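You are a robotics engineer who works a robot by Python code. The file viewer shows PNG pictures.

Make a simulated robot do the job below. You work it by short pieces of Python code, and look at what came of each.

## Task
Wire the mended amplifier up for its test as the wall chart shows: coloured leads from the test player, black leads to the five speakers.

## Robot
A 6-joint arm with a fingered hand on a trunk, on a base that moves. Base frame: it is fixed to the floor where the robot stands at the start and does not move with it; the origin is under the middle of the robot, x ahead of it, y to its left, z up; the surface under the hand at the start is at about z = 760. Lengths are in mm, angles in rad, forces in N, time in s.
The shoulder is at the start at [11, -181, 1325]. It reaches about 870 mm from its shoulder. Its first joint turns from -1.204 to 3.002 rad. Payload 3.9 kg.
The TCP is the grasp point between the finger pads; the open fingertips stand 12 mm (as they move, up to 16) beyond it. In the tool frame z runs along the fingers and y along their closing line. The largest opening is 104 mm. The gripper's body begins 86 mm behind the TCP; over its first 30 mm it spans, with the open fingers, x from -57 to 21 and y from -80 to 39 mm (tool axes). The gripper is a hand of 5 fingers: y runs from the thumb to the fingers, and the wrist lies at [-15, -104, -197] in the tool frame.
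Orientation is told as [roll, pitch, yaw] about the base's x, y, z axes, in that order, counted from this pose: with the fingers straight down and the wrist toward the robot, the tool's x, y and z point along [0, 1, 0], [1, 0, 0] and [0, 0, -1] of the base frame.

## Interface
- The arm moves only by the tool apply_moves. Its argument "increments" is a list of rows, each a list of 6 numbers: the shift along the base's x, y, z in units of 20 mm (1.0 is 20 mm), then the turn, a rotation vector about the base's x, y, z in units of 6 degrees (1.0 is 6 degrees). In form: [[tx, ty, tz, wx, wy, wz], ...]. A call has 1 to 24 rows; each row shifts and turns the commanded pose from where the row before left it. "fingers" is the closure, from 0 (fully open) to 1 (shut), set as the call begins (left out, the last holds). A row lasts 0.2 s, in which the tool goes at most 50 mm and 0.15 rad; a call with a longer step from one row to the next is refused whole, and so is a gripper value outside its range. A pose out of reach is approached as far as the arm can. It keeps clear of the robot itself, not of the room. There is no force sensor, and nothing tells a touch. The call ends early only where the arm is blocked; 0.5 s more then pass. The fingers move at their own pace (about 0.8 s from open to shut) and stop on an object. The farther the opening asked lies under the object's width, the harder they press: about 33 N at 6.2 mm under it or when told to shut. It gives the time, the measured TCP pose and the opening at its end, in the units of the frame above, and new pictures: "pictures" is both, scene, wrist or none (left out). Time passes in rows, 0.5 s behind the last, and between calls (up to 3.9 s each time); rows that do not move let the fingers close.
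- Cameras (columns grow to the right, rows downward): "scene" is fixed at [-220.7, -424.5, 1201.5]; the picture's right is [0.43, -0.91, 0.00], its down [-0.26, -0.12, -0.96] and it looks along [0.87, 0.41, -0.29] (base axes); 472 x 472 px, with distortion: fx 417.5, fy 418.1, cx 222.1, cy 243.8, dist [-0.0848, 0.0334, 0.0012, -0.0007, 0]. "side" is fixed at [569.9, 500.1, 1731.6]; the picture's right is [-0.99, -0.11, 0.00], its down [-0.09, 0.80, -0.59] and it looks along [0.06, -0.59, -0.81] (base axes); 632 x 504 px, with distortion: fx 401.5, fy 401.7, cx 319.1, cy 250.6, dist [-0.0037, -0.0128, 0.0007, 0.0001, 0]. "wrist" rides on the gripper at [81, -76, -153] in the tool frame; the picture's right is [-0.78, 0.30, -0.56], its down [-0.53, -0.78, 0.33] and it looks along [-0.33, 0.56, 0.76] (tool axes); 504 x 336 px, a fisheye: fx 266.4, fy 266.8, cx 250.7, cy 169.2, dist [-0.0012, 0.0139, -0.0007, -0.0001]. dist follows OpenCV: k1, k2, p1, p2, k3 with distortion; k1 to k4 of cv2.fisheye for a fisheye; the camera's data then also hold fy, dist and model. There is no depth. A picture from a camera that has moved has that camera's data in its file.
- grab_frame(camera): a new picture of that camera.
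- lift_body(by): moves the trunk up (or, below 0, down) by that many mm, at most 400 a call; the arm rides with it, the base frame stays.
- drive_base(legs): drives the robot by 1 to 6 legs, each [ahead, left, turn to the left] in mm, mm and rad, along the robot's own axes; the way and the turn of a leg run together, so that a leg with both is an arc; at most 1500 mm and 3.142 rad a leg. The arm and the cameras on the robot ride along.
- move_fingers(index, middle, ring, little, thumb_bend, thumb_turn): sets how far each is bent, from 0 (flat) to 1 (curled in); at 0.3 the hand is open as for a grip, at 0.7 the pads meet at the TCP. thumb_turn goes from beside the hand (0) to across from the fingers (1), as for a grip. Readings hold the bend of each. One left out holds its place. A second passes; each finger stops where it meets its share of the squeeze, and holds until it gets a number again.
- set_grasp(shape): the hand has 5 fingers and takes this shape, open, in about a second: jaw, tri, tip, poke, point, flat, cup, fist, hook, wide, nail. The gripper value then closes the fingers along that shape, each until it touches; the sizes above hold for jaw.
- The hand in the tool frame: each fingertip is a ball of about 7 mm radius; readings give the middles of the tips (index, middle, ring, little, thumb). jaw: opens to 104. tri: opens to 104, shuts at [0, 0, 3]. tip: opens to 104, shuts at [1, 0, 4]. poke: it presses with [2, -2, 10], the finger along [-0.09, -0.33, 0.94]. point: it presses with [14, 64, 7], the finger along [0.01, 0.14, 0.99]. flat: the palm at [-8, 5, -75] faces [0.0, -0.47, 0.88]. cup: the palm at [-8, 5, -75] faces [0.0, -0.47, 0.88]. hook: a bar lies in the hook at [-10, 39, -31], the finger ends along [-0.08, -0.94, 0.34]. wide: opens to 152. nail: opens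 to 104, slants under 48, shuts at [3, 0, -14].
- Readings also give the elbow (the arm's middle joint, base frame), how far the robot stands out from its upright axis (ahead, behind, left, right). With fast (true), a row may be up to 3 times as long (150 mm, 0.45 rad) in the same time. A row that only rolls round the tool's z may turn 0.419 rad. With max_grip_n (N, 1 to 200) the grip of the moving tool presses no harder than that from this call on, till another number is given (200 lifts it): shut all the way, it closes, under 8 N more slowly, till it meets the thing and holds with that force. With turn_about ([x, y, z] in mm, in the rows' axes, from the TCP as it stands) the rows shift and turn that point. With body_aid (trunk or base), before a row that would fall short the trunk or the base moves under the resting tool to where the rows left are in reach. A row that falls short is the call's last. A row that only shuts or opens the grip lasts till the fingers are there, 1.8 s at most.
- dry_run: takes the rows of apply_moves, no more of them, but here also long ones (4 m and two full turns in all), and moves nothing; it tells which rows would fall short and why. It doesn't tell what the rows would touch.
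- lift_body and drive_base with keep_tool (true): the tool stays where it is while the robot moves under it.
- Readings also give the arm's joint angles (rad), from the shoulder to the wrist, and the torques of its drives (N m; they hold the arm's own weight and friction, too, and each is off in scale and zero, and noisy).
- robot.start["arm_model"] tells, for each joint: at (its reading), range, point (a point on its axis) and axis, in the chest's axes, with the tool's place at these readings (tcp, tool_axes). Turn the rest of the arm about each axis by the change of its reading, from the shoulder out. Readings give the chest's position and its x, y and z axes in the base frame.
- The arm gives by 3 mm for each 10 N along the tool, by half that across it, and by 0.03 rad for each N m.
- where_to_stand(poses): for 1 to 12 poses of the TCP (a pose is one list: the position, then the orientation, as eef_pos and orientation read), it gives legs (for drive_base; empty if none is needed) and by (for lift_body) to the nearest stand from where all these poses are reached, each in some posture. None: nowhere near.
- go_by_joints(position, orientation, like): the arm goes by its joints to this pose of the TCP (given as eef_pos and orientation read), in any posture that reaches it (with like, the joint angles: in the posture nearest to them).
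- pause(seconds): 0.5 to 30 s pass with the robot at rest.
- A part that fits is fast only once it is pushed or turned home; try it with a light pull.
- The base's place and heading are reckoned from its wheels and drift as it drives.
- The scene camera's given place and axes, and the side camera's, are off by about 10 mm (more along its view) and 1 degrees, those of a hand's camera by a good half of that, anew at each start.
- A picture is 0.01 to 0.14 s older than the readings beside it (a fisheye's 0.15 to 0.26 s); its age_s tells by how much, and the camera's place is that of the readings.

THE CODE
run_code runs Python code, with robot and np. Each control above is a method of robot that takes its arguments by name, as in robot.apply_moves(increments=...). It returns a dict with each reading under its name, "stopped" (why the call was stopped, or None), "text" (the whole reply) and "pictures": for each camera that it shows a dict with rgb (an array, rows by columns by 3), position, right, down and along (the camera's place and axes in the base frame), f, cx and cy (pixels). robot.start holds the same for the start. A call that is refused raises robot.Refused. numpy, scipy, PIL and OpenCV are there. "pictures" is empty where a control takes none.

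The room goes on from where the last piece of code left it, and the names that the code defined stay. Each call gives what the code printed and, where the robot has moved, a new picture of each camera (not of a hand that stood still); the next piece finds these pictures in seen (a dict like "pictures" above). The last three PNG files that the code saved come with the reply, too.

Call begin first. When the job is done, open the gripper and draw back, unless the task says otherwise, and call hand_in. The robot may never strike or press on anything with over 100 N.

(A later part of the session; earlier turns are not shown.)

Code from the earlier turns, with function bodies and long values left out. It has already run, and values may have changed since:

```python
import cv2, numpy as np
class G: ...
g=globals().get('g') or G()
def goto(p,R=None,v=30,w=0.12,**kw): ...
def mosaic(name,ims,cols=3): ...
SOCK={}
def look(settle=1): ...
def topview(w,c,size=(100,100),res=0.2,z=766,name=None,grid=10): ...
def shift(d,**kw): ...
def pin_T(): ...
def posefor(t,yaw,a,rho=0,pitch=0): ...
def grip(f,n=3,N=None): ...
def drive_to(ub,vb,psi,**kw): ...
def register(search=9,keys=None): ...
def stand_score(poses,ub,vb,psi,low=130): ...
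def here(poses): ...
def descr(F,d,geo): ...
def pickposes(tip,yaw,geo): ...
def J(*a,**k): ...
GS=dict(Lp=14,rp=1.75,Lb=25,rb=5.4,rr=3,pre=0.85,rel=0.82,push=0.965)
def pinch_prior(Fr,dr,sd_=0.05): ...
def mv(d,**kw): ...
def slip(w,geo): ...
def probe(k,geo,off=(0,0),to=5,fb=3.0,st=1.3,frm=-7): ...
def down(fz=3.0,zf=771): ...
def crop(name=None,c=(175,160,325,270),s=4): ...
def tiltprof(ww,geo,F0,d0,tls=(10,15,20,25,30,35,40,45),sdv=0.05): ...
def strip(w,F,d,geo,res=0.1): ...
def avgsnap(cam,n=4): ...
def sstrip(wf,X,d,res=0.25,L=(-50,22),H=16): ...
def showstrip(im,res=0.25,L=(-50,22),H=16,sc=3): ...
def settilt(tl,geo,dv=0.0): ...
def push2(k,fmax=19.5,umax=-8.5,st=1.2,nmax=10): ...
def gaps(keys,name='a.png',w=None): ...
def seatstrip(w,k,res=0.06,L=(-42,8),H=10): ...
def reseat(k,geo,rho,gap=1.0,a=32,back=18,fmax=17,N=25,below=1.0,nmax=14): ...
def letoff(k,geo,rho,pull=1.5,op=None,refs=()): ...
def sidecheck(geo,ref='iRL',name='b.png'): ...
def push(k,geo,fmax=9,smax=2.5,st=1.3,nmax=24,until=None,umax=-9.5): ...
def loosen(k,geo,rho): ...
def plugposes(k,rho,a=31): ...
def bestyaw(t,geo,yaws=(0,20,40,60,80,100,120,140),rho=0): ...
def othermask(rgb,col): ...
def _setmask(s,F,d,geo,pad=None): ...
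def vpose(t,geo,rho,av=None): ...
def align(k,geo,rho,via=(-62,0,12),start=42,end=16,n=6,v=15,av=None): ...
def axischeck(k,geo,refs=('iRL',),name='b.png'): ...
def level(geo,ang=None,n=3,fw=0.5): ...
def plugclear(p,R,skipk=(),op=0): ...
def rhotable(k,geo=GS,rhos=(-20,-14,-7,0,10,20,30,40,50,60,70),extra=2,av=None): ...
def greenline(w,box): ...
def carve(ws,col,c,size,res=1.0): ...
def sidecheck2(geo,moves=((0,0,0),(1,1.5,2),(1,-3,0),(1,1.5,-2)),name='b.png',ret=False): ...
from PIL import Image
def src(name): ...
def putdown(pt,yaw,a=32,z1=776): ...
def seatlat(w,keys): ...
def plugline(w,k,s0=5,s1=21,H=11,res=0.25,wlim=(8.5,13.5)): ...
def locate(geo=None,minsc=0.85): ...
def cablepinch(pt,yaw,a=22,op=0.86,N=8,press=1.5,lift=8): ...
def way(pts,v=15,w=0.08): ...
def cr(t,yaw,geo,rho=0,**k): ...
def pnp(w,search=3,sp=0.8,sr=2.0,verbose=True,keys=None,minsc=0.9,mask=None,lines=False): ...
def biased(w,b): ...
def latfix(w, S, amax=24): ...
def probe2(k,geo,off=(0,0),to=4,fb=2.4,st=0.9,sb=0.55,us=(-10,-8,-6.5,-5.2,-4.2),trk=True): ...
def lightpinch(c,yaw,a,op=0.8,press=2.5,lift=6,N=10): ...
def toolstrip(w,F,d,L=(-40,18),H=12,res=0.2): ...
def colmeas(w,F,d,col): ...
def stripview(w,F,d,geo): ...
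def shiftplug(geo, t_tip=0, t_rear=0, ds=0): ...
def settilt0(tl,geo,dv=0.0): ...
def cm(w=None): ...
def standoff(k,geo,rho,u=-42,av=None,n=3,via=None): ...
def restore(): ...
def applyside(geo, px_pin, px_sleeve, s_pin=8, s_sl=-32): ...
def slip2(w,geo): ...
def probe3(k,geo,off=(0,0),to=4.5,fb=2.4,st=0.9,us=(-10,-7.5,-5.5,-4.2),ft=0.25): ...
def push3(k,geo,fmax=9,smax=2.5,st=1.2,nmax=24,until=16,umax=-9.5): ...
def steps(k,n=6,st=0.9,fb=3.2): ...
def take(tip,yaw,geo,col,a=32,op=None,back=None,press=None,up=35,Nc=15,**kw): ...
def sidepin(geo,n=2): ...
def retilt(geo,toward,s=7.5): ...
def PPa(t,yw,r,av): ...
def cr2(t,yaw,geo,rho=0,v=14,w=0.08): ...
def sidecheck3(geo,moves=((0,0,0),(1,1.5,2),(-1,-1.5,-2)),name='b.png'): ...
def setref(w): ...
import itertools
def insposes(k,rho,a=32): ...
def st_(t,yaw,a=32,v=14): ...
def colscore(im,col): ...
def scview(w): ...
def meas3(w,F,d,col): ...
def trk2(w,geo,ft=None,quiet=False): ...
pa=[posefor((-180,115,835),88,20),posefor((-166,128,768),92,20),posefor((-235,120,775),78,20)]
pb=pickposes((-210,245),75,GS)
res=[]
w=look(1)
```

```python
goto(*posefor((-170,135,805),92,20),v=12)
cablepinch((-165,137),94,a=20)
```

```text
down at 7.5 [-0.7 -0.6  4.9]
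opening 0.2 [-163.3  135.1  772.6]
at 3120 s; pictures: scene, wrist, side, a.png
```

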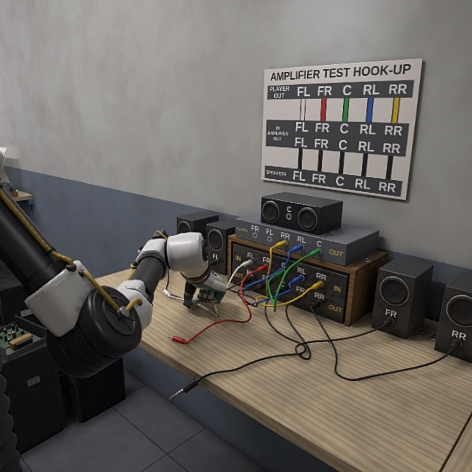

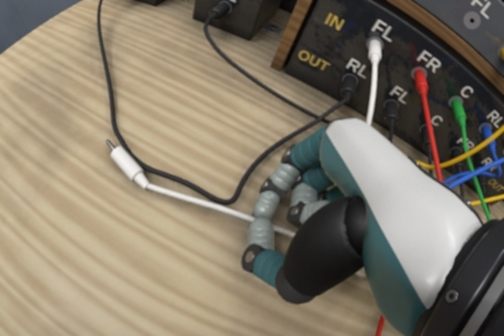

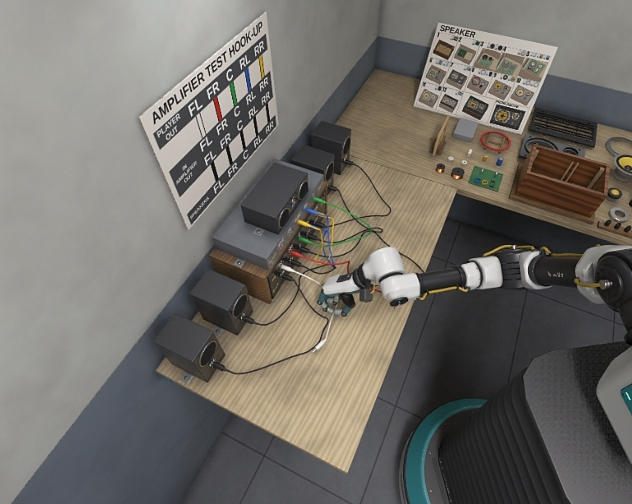

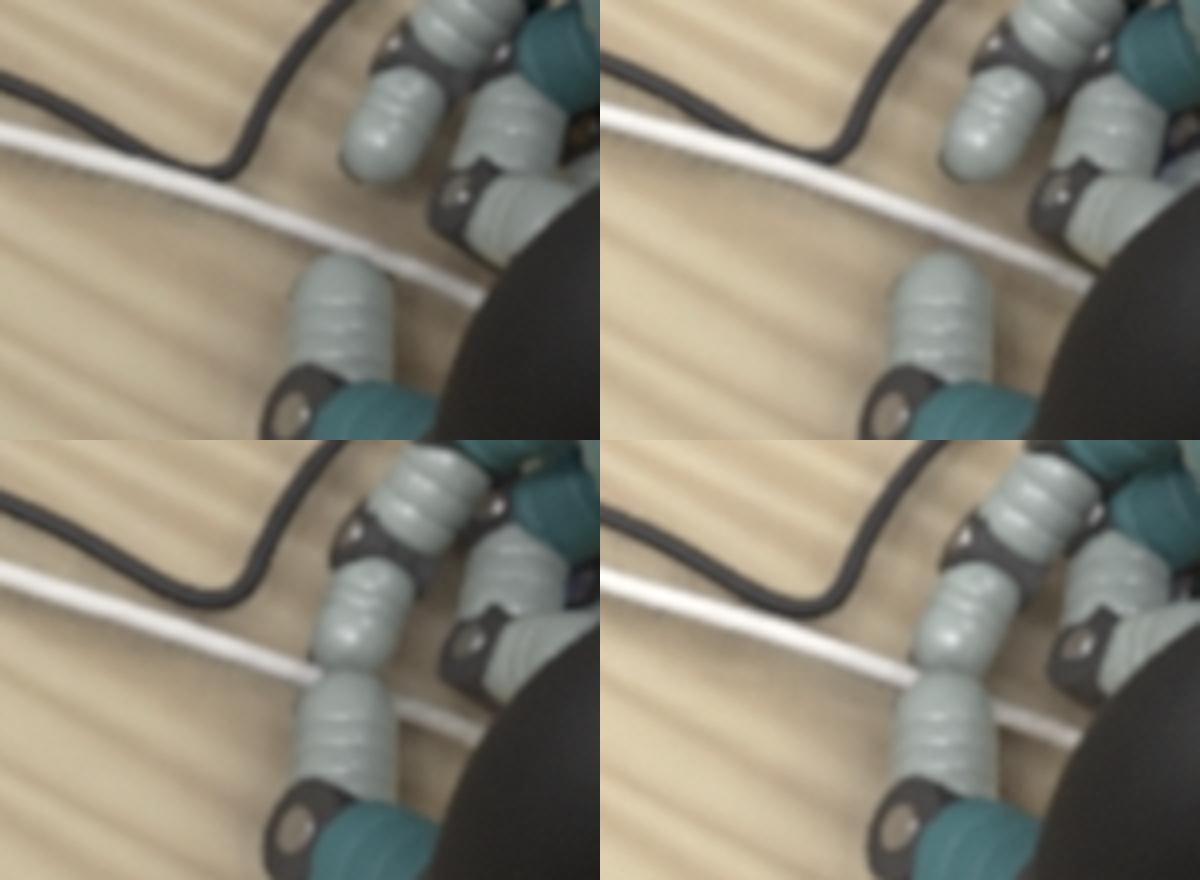

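```python
ims=[]
for t,y in [((-205,150,780),100),((-250,160,780),100),((-250,135,776),98),((-246,108,775),96)]:
    goto(*posefor(t,y,20),v=10,w=0.06); ims.append(look(0)['rgb'])
mosaic('a.png',ims,2)
```

```text
at 3128 s; pictures: scene, wrist, side, a.png
```

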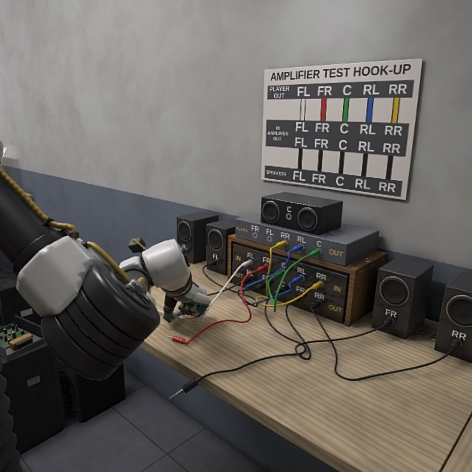

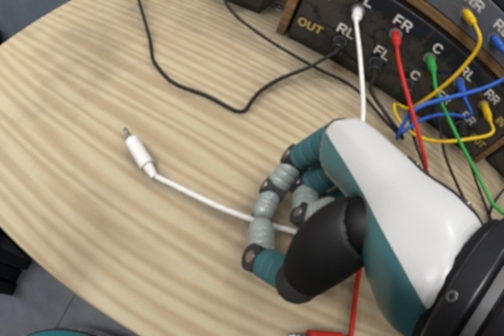

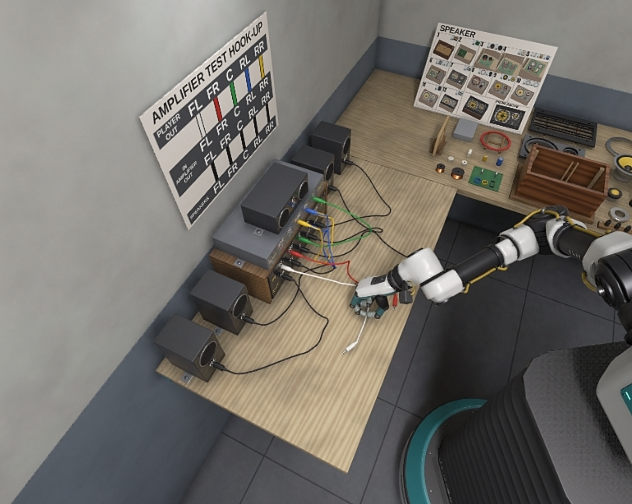

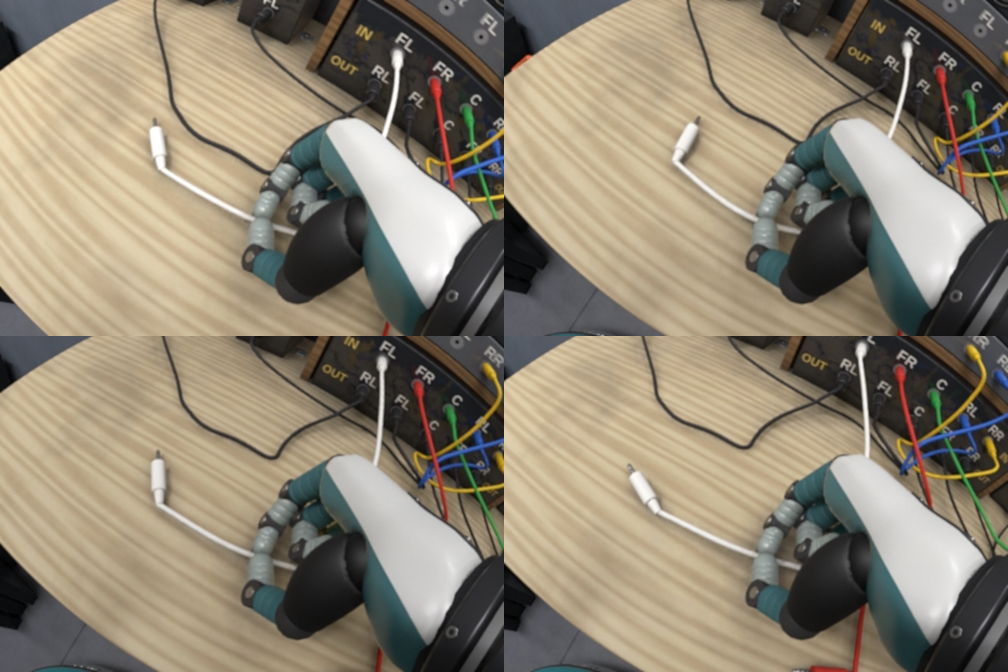

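```python
goto(*posefor((-243,88,775),92,20),v=8,w=0.06); goto(*posefor((-243,88,768.5),92,20),v=5); grip(0.81,4,8); shift((0,0,55),n=5)
J(*posefor((-235,150,840),80,28)); w=look(1)
topview(w,(-225,170),(220,160),0.22,z=765,name='a.png',grid=20)
```

```text
at 3136 s; pictures: scene, wrist, side, a.png
```

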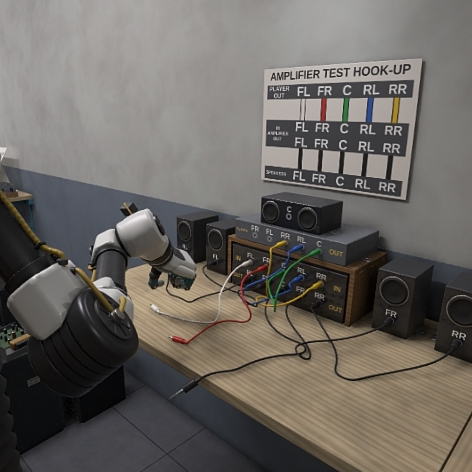

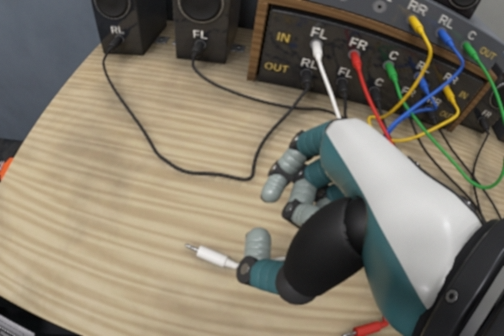

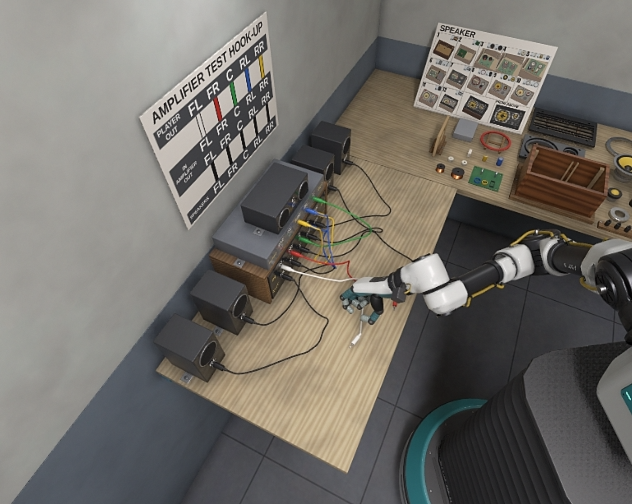

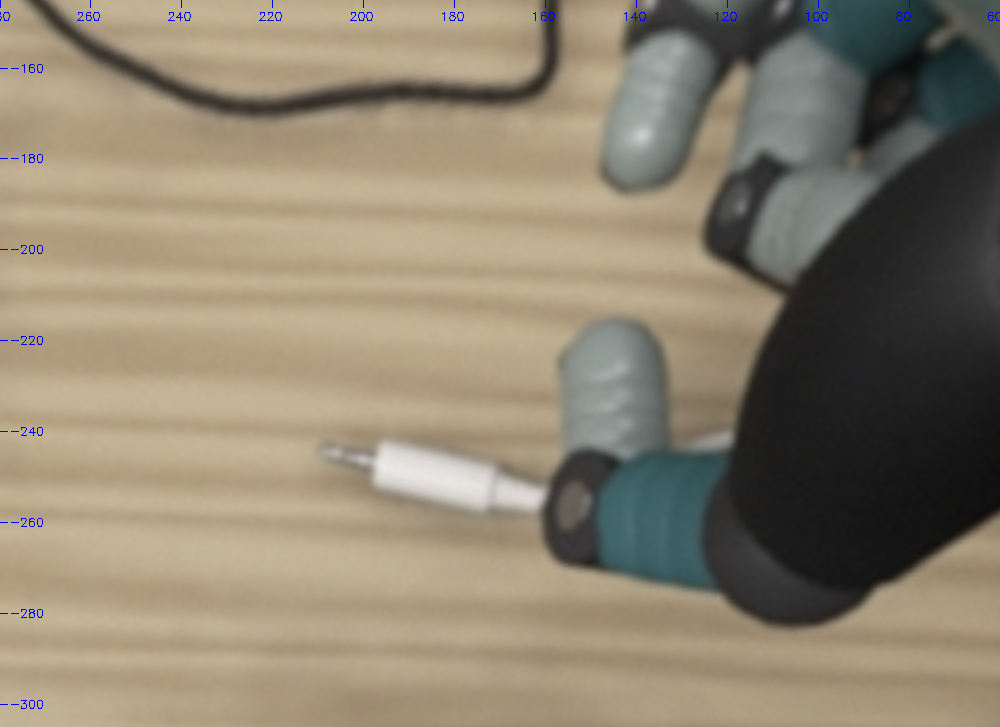

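```python
print(here(pickposes((-244,210),78,GS)))
ok=take((-244,210),78,GS,'wht',a=28); print(ok)
Image.fromarray(stripview(g.w,g.F,g.d,GS)).save('b.png')
```

```text
[0.23, 0.27]
coarse 0.56 plug tip [-245.1  208.7] yaw 76.8 moved [-0.1 -0.3] -1.2
plug tip [-244.8  209.7] yaw 76.7 moved [0.3 0.9] -0.1
tilt 28 tips above table 7.1 rings 0 [-0.6  0.3  4.1]
tips [3.3, 9.5, -15.1] [2.9, -11.8, -16.5]
table tip [31.8 -1.1  1.8] F [19.7 -1.2 -4.7] tilt 28.4 side 0.6 rms 0.79 grip at 19.9, axis below 1.9
lift  tip [31.7 -2.5  2. ] F [19.6 -2.2 -4.5] tilt 28.4 side -1.1 rms 0.72 tips [  3.8  10.  -13.6] [  1.7 -11.8 -14.9]
opening 6.7 5.7 tip [31.6 -3.1  2.3] F [19.5 -2.8 -4.2] tilt 28.5 side -1.3 rms 0.85
True
at 3154 s; pictures: scene, wrist, side, a.png, b.png
```

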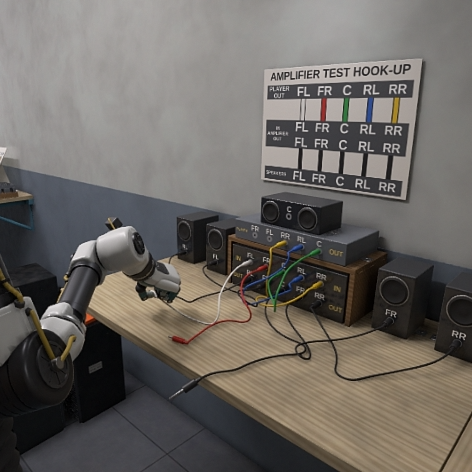

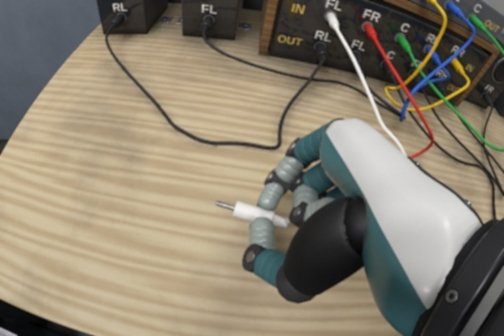

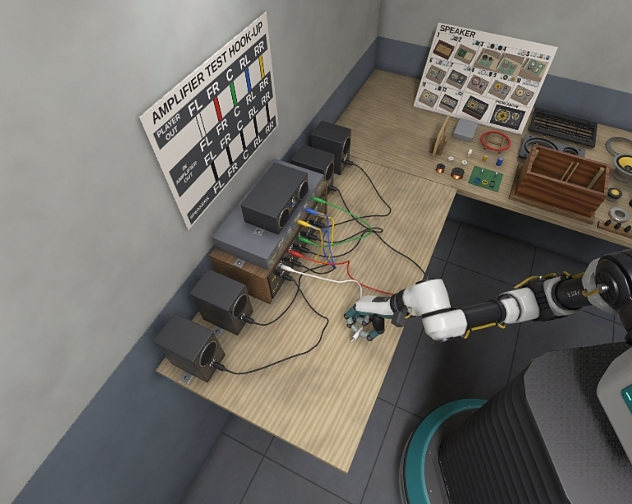

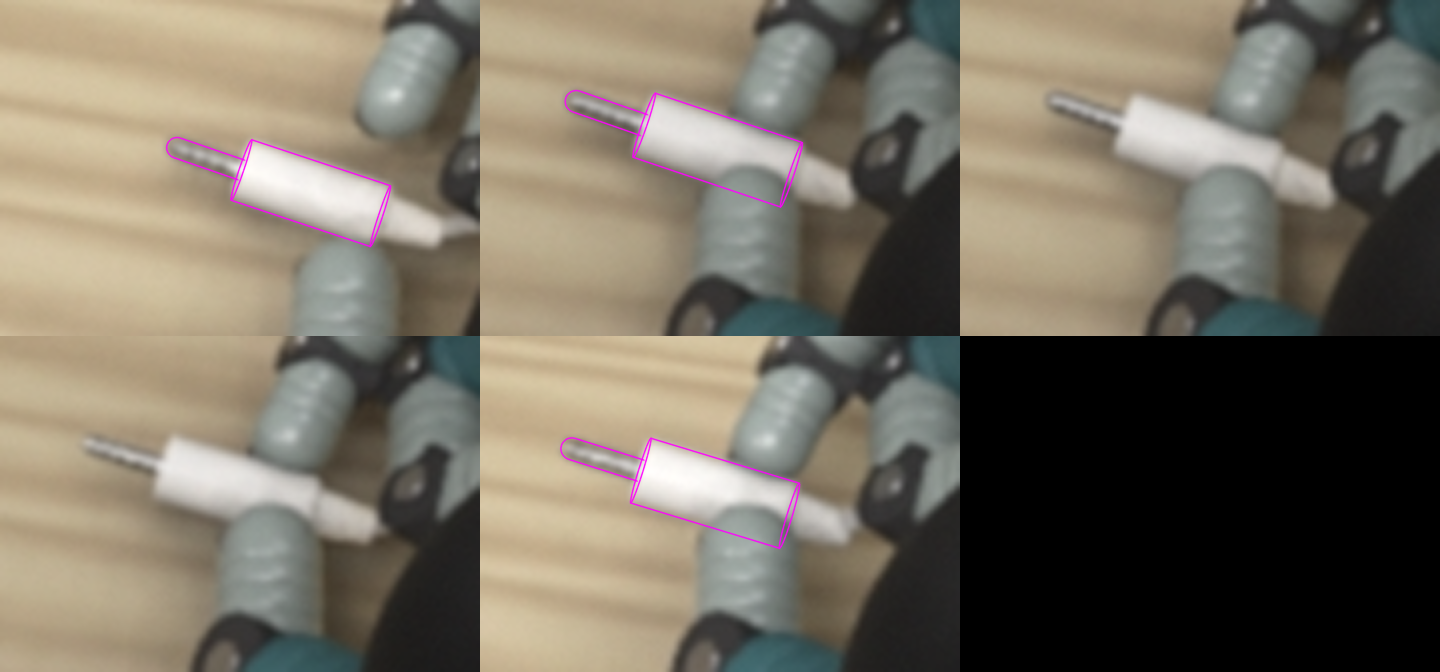

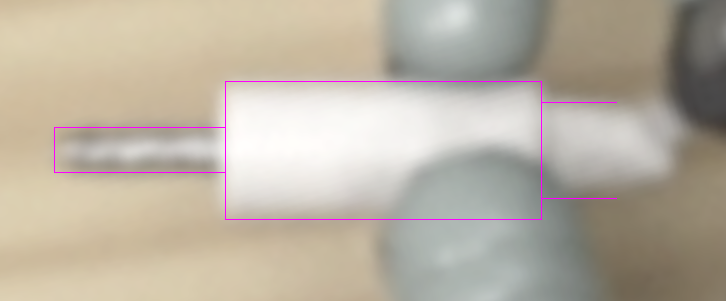

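```python
g.ft=0.75; setref(g.w); g.cims=[]; k='pFL'
cr2((-205,185,850),62,GS)
cr2((-150,150,895),38,GS)
cr2((-95,110,922),16,GS,rho=10)
cr2((-70,95,925),8,GS,rho=30)
mosaic('a.png',g.cims,2)
sidecheck3(GS)
```

```text
ref {'pin': 0.08, 'th': 0.19, 'front': None, 'ax': 0.46}
  trk pinch 0.00 pin 0.09 front None rot 0.2 tip [31.7 -3.1  2.1] F [19.6 -2.8 -4.3] tilt 28.2 side -1.2 rms 0.00 open 5.7
  trk pinch 0.02 pin 0.02 front None rot 0.0 tip [31.5 -3.1  2.3] F [19.5 -2.8 -4.3] tilt 28.5 side -1.3 rms 0.00 open 5.7
  trk pinch 0.12 pin -1.11 front None rot -2.7 tip [30.  -3.4  4.6] F [18.5 -2.9 -2.9] tilt 33.2 side -2.1 rms 0.00 open 5.9
  trk pinch 0.12 pin -0.54 front None rot -1.4 tip [30.7 -3.2  3.5] F [18.9 -2.8 -3.6] tilt 31.0 side -1.7 rms 0.00 open 5.9
t 3164.1 side gain 0.62 rings [3, 3, 3] tip [30.7 -3.2  3.5] F [19.  -2.8 -3.6] tilt 30.9 side -1.7 rms 0.00 open 5.9 bias [ 0.9 -2.2  0.4]
at 3164 s; pictures: scene, wrist, side, a.png, b.png
```

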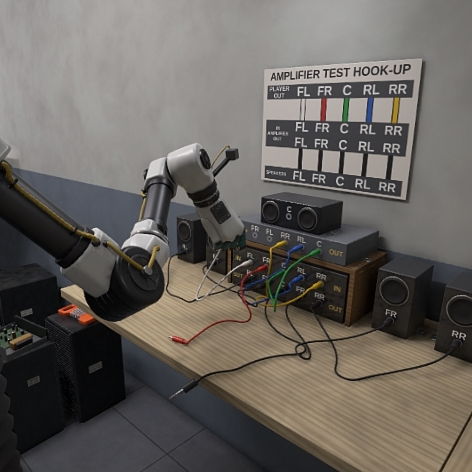

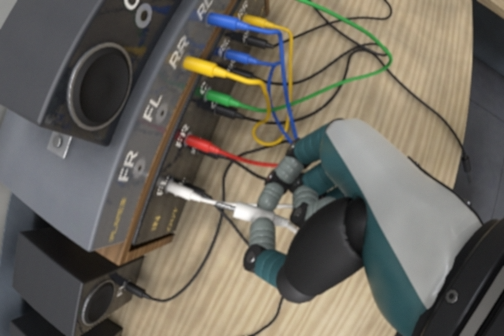

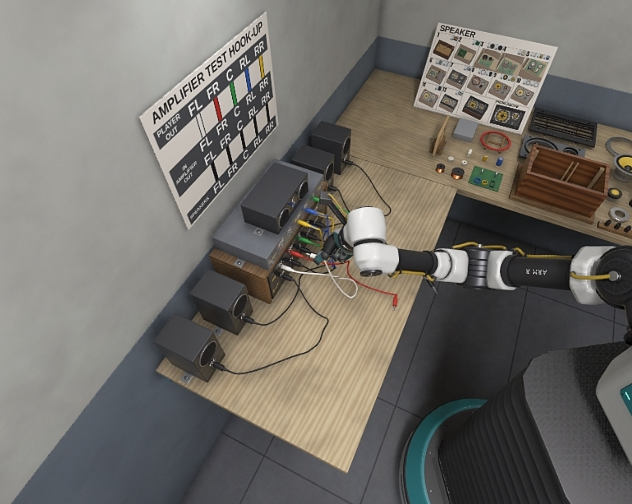

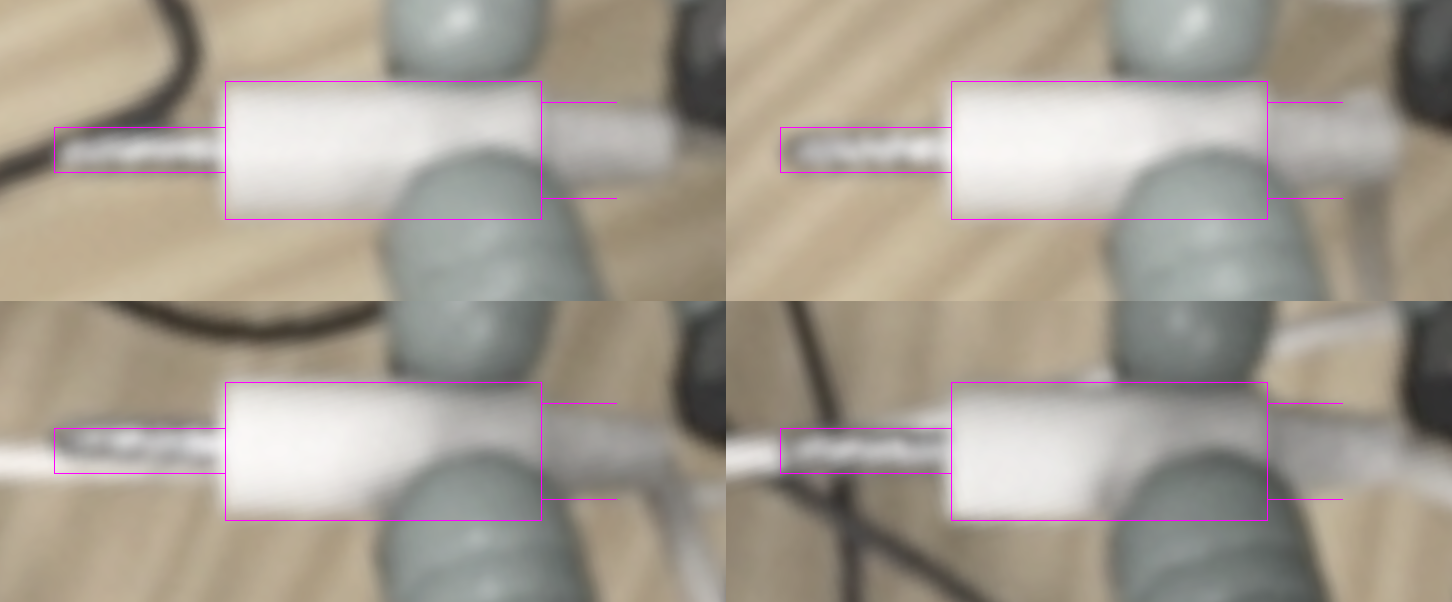

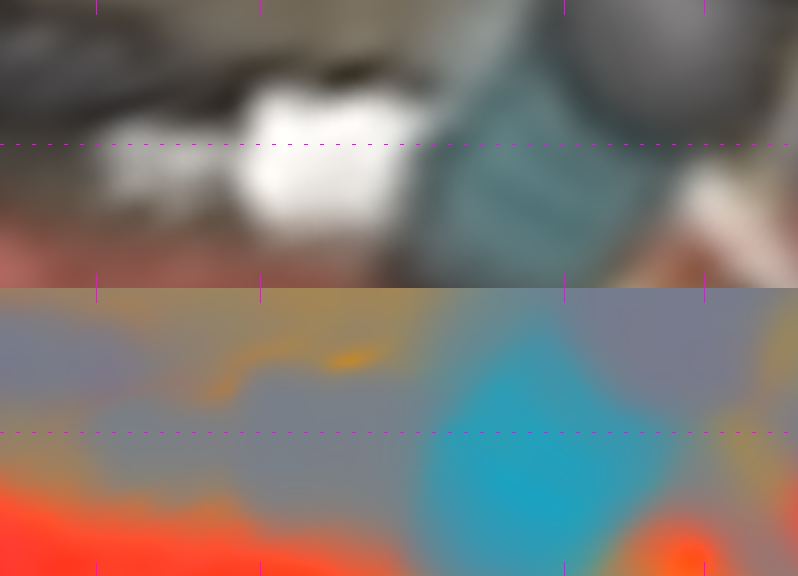

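```python
g.cims=[]; cr2((-85,150,925),8,GS,rho=42); mosaic('a.png',g.cims,1); sidecheck3(GS)
```

```text
trk pinch 0.04 pin -0.60 front None rot -1.4 tip [30.5 -3.3  3.4] F [18.8 -2.9 -3.7] tilt 31.0 side -1.7 rms 0.00 open 5.9
t 3168.5 side gain 0.73 rings [2, 2, 2] tip [30.5 -3.3  3.4] F [18.8 -2.9 -3.6] tilt 31.0 side -1.7 rms 0.00 open 5.9 bias [-0.5 -2.7 -1.4]
at 3169 s; pictures: scene, wrist, side, a.png, b.png
```

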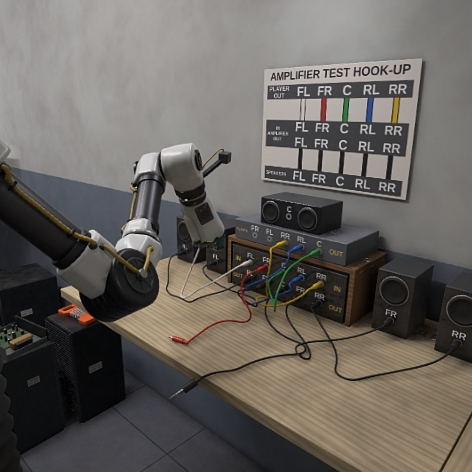

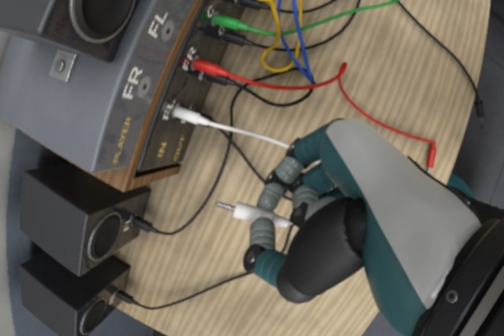

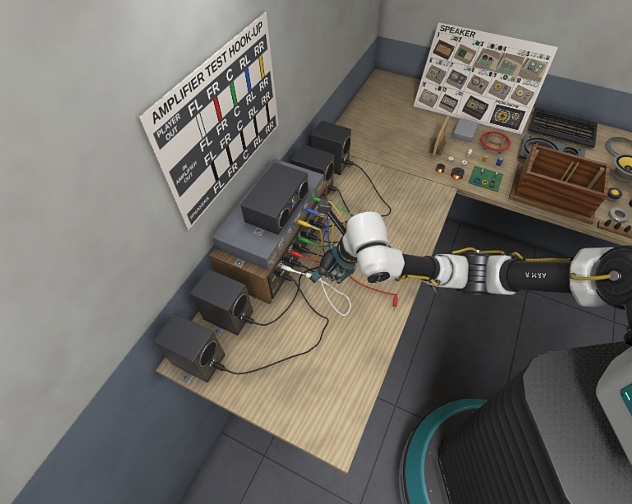

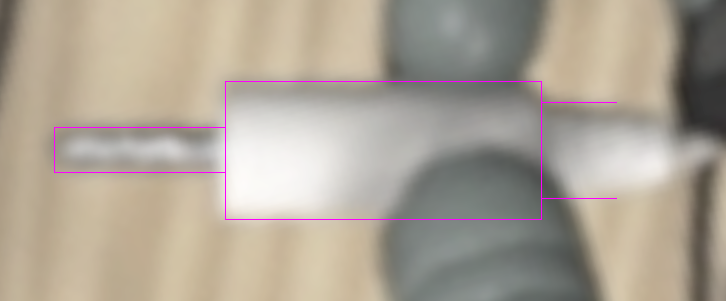

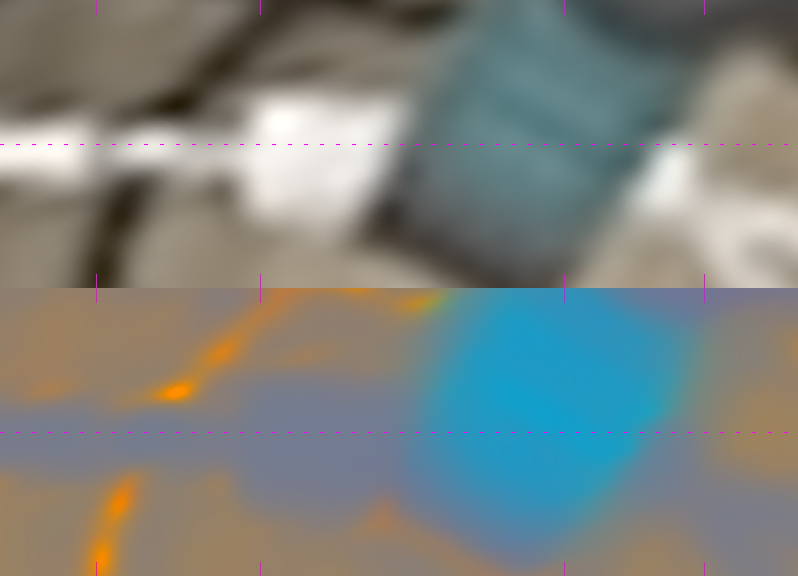

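```python
g.gain=0.68; applyside(GS,-10,-37,8,-35); setref(g.w); g.ft=0.55
g.cims=[]; cr2((-105,110,935),8,GS,rho=34); o=sidepin(GS); im1=g.simg; print(g.bias.round(1))
mv((-2,-2,3)); o2=sidepin(GS); mosaic('b.png',[im1,g.simg],1); print(descr(g.F,g.d,GS),g.bias.round(1))
Image.fromarray(stripview(g.w,g.F,g.d,GS)).save('a.png')
rhotable(k,GS,rhos=(-24,-20,-16,-12,-8))
```

```text
tip toward camera -0.8 dv 3.3 tip [30.1 -3.   4. ] F [17.9 -2.1 -2.3] tilt 27.1 side -3.5 rms 0.00
ref {'pin': 0.05, 'th': 0.15, 'front': None, 'ax': 0.62}
  trk pinch 0.00 pin 0.02 front None rot 0.0 tip [30.3 -3.   4. ] F [18.1 -2.1 -2.2] tilt 27.0 side -3.5 rms 0.00 open 5.9
t 3170.3 pin offset -0.05 mm, along ray -0.08 rings 2
[-0.1 -2.4 -0.8]
t 3171.2 pin offset 0.11 mm, along ray 0.16 rings 2
tip [30.3 -2.9  3.9] F [18.1 -2.1 -2.3] tilt 26.9 side -3.5 rms 0.00 [-0.3 -2.7 -0.9]
pFL -24:0.15/pla25/pRR15 -20:0.17/pla26/pRR12 -16:0.20/pla27/pRR9 -12:0.22/pla27/pRR7 -8:0.24/pla27/pRR4
at 3171 s; pictures: scene, wrist, side, b.png, a.png
```

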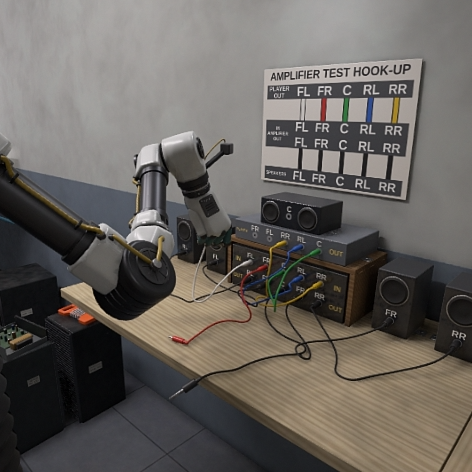

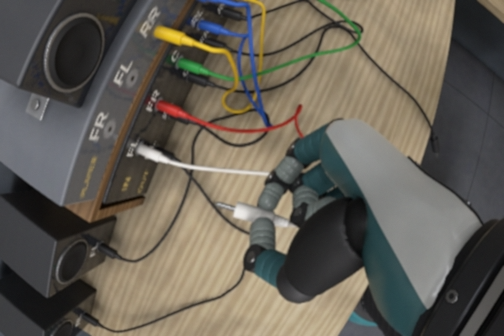

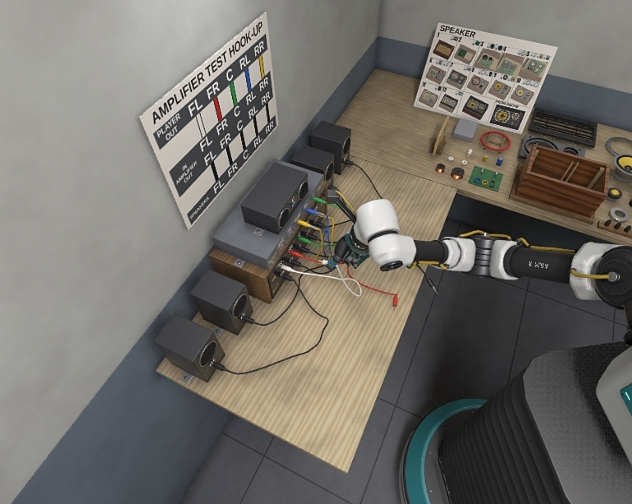

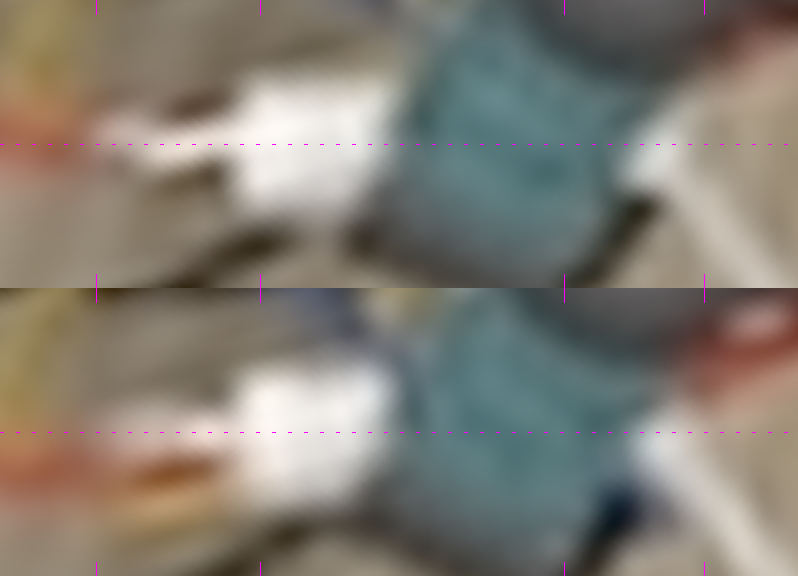

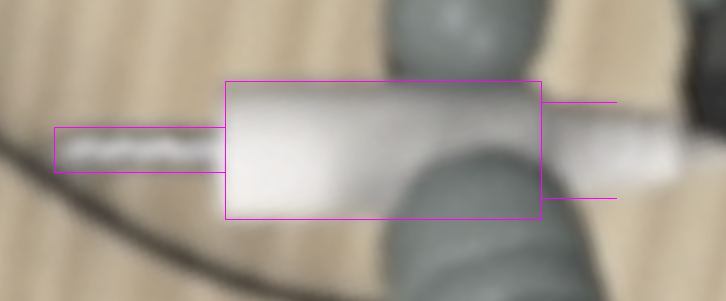

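```python
shiftplug(GS,0,0,0.5); setref(g.w); rho=-15
cr2((-75,85,925),4,GS,rho=5)
J(*vpose(SOCK[k]+[-48,22,6],GS,rho),v=12,w=0.07); trk2(look(0),GS)
standoff(k,GS,rho,u=-42,n=3)
```

```text
ref {'pin': 0.07, 'th': 0.15, 'front': None, 'ax': 0.21}
  trk pinch -0.06 pin -0.08 front None rot -0.1 tip [30.8 -3.   4.2] F [18.6 -2.2 -2. ] tilt 26.9 side -3.5 rms 0.00 open 6.0
  trk pinch 0.09 pin 0.32 front None rot 0.5 tip [30.8 -2.7  3.8] F [18.5 -1.9 -2.3] tilt 26.3 side -3.2 rms 0.00 open 6.2
  trk pinch 0.09 pin 0.35 front None rot 0.6 tip [30.9 -2.7  3.7] F [18.6 -1.9 -2.3] tilt 26.1 side -3.2 rms 0.00 open 6.2
  rings 2 bias [-0.1 -2.2  0. ] rel [-40.4  -0.7   0.9] lat (array([-0.  ,  0.57, -0.47]), ['iRL', 'iC', 'pC', 'pRL', 'pRR', 'iFR'])
  trk pinch 0.06 pin 0.62 front None rot 1.2 tip [31.1 -2.5  3.3] F [18.7 -1.8 -2.5] tilt 25.3 side -2.9 rms 0.00 open 6.1
  rings 2 bias [-1.2 -2.4  0.9] rel [-38.9   0.1   1.2] lat (array([-0.  ,  0.57, -0.48]), ['iRL', 'iC', 'pC', 'pRL', 'pRR', 'iFR'])
  trk pinch 0.03 pin 0.71 front None rot 1.5 tip [31.2 -2.5  3.2] F [18.8 -1.8 -2.6] tilt 25.0 side -2.7 rms 0.00 open 5.7
  rings 2 bias [-0.7 -3.   0.2] rel [-37.5  -0.    1.4] lat (array([ 0.  ,  0.61, -0.51]), ['iRL', 'iC', 'pC', 'pRL', 'pRR', 'iFR'])
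bias [-0.68 -2.67  0.21]
at 3179 s; pictures: scene, wrist, side, a.png
```

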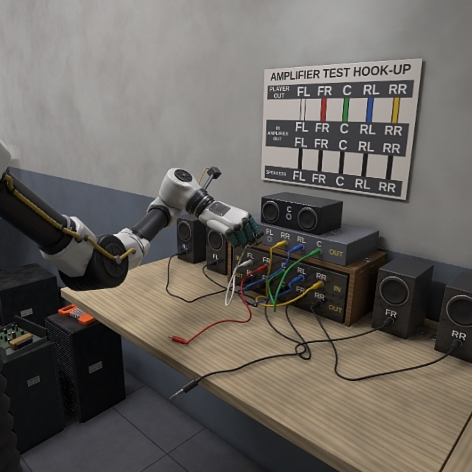

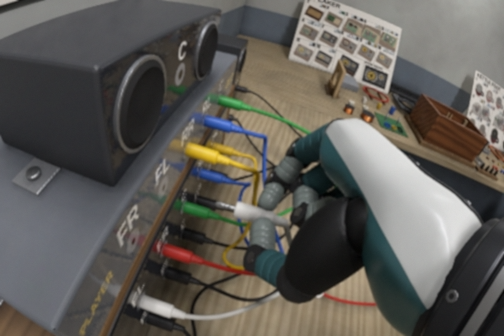

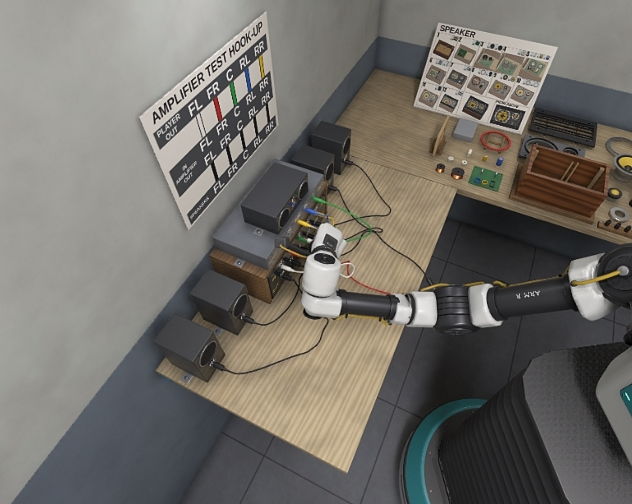

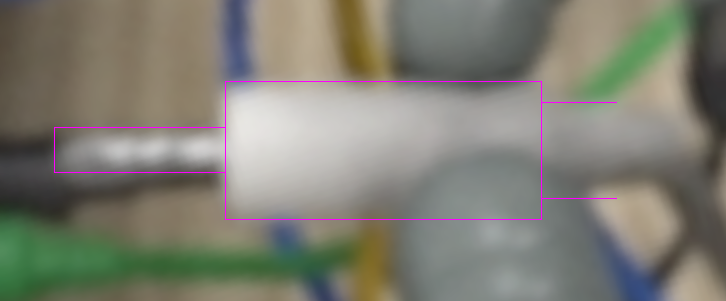

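```python
g.bias=np.array([-0.5,-2.5,-0.1]); mv((22,-0.5,-0.8),n=4); res=probe3(k,GS,to=5.5,ft=0.55,fb=2.2)
w=biased(look(0),g.bias); mosaic('a.png',[seatstrip(w,x) for x in (k,'pRR')],1)
```

```text
[5 t1.4 [-14.7  -0.4  -0.1]] [5 t1.3 [-9.5 -0.  -0.6]] [5 t1.3 [-7.7  0.8  0.7]] [5 t1.4 [-5.5  0.2  0. ]] [5 t1.3 [-4.8 -0.6 -1. ]] est [-4.4 -0.2 -0.3] tip [31.3 -2.4  3.4] F [18.9 -1.7 -2.5] tilt 25.2 side -2.8 rms 0.00
-2.7:0.5|0.0,0.1 -1.8:-0.2|0.0,0.1 -0.9:-0.8|0.0,0.1 0.0:0.6|0.0,0.1 0.9:0.2|0.0,0.0 1.8:0.9|0.0,0.1 2.7:0.5|0.0,-0.5 3.6:2.3|0.0,-0.5 in open 5.7 mean vz [0.  0.7]
at 3190 s; pictures: scene, wrist, side, b.png, a.png
```

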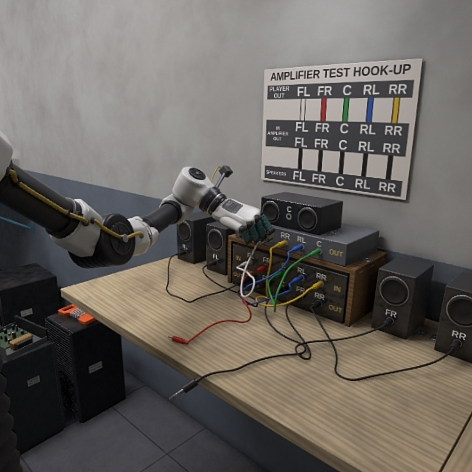

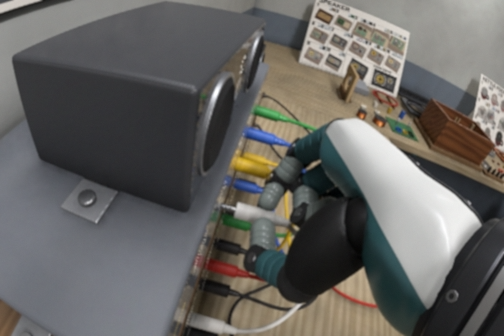

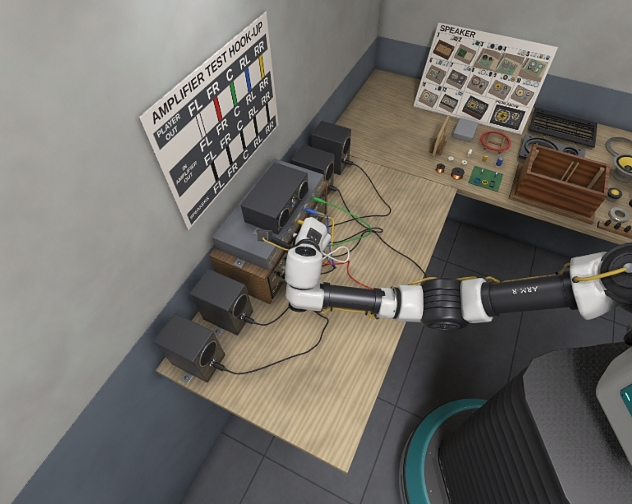

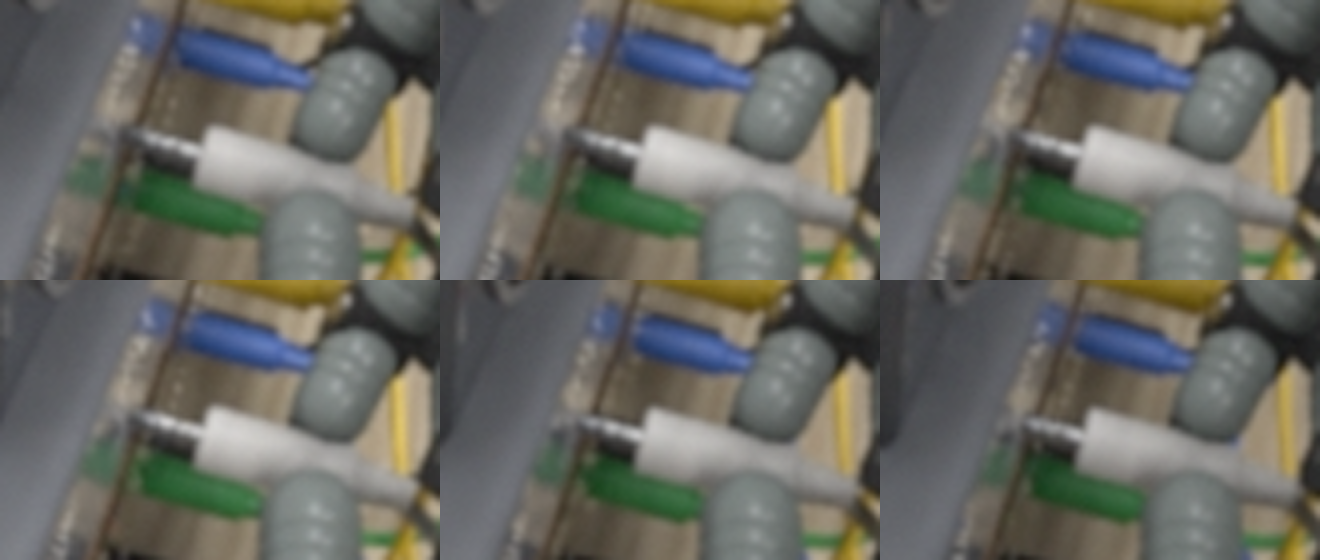

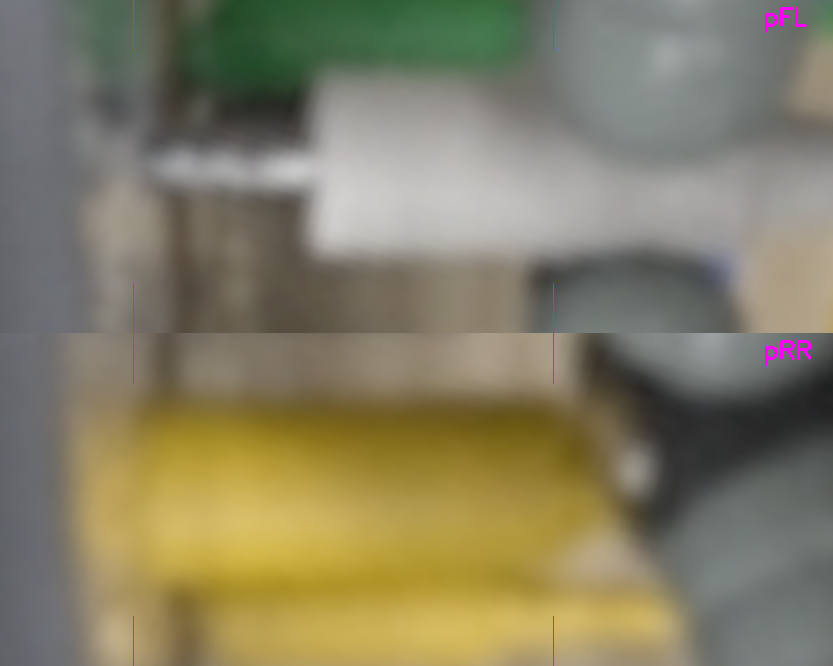

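```python
dep,Fz=push3(k,GS,fmax=5.5,smax=2.5,until=14,nmax=5)
w=biased(look(0),g.bias); mosaic('a.png',[seatstrip(w,x) for x in (k,'pRR')],1)
```

```text
7.4:3.3|-3.4 7.7:4.3|-3.2 9.9:2.7|-3.2 10.5:4.9|-3.2 10.6:4.7|-3.2
F [-4.7  0.5 -1. ] dep [10.6 -0.3  0.5] pinch [-26.2   0.5   3.6] clear (61.2, 'player', 17) open 4.6
at 3192 s; pictures: scene, wrist, side, b.png, a.png
```

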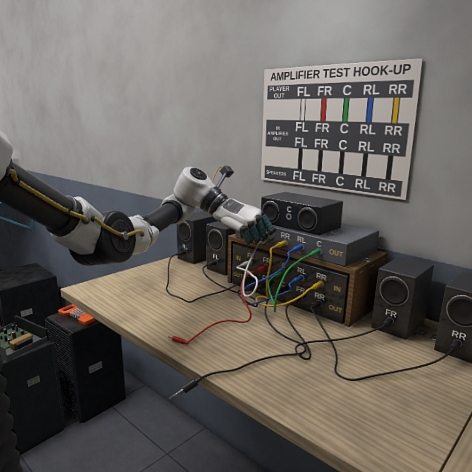

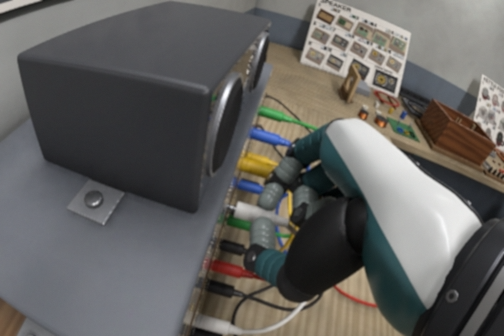

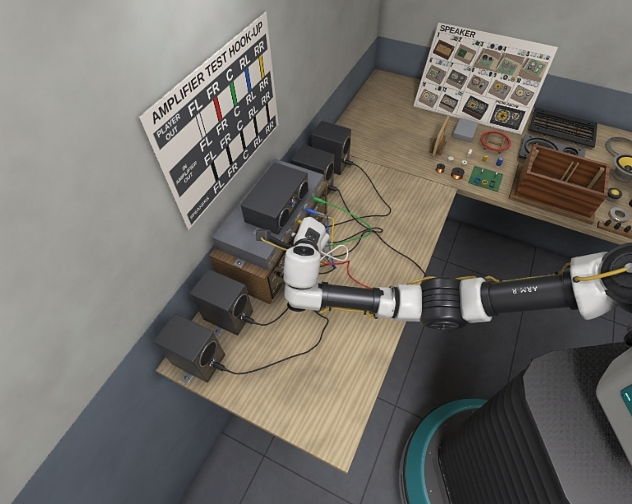

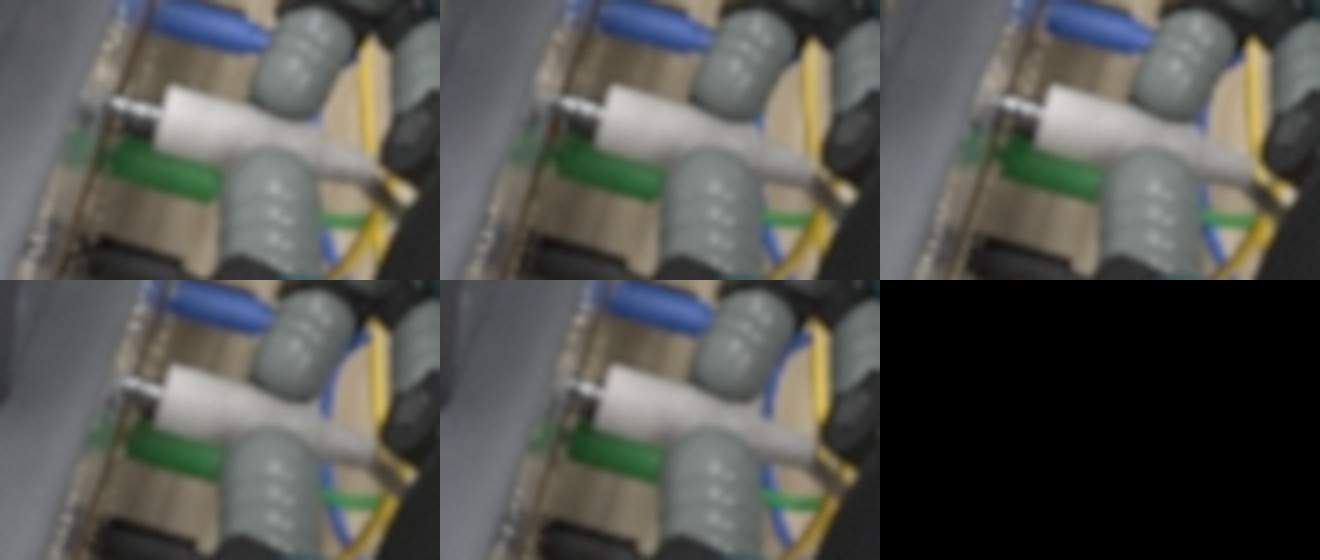

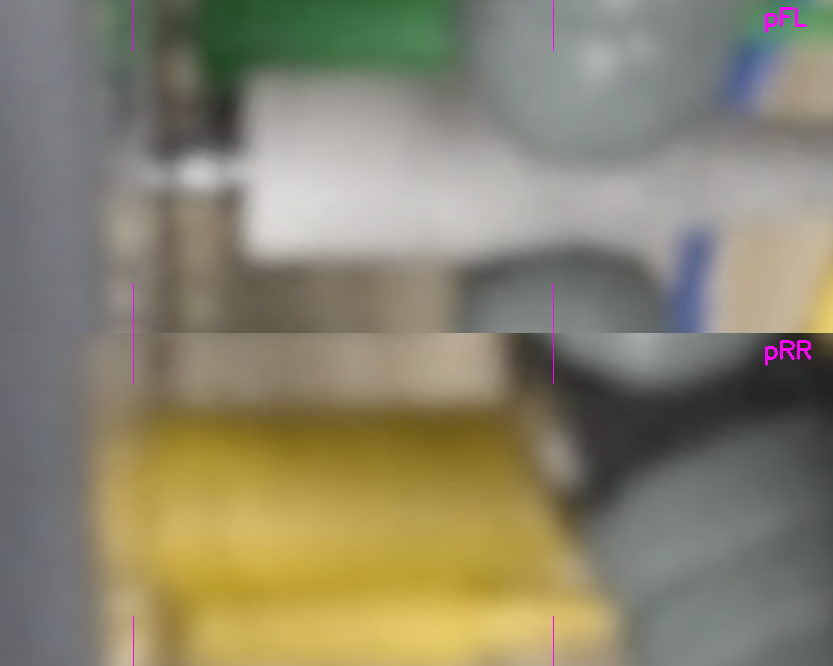

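```python
mv((0,-0.2,-0.6)); dep,Fz=push3(k,GS,fmax=8,smax=2.5,until=20,nmax=4)
grip(1,3,21); push2(k,fmax=16,umax=-12.5,nmax=14)
w=biased(look(0),g.bias); mosaic('a.png',[seatstrip(w,x) for x in (k,'pRR')],1); print(g.r['opening'])
```

```text
12.2:8.0|-2.8 12.8:8.4|-2.4
F [-8.4  0.4 -0.7] dep [12.8 -0.1 -0.7] pinch [-23.2   0.8   2.4] clear (57.7, 'player', 17) open 4.9
-22.6:10.2 -22.5:11.5 -20.8:8.9 -18.8:7.0 -18.4:7.7 -18.3:11.7 -18.1:12.3 -17.5:15.2 -15.0:13.7 -14.0:13.8 -13.4:14.6 -12.3:15.6 [-15.6   0.8  -0.9]
4.8
at 3201 s; pictures: scene, wrist, side, b.png, a.png
```

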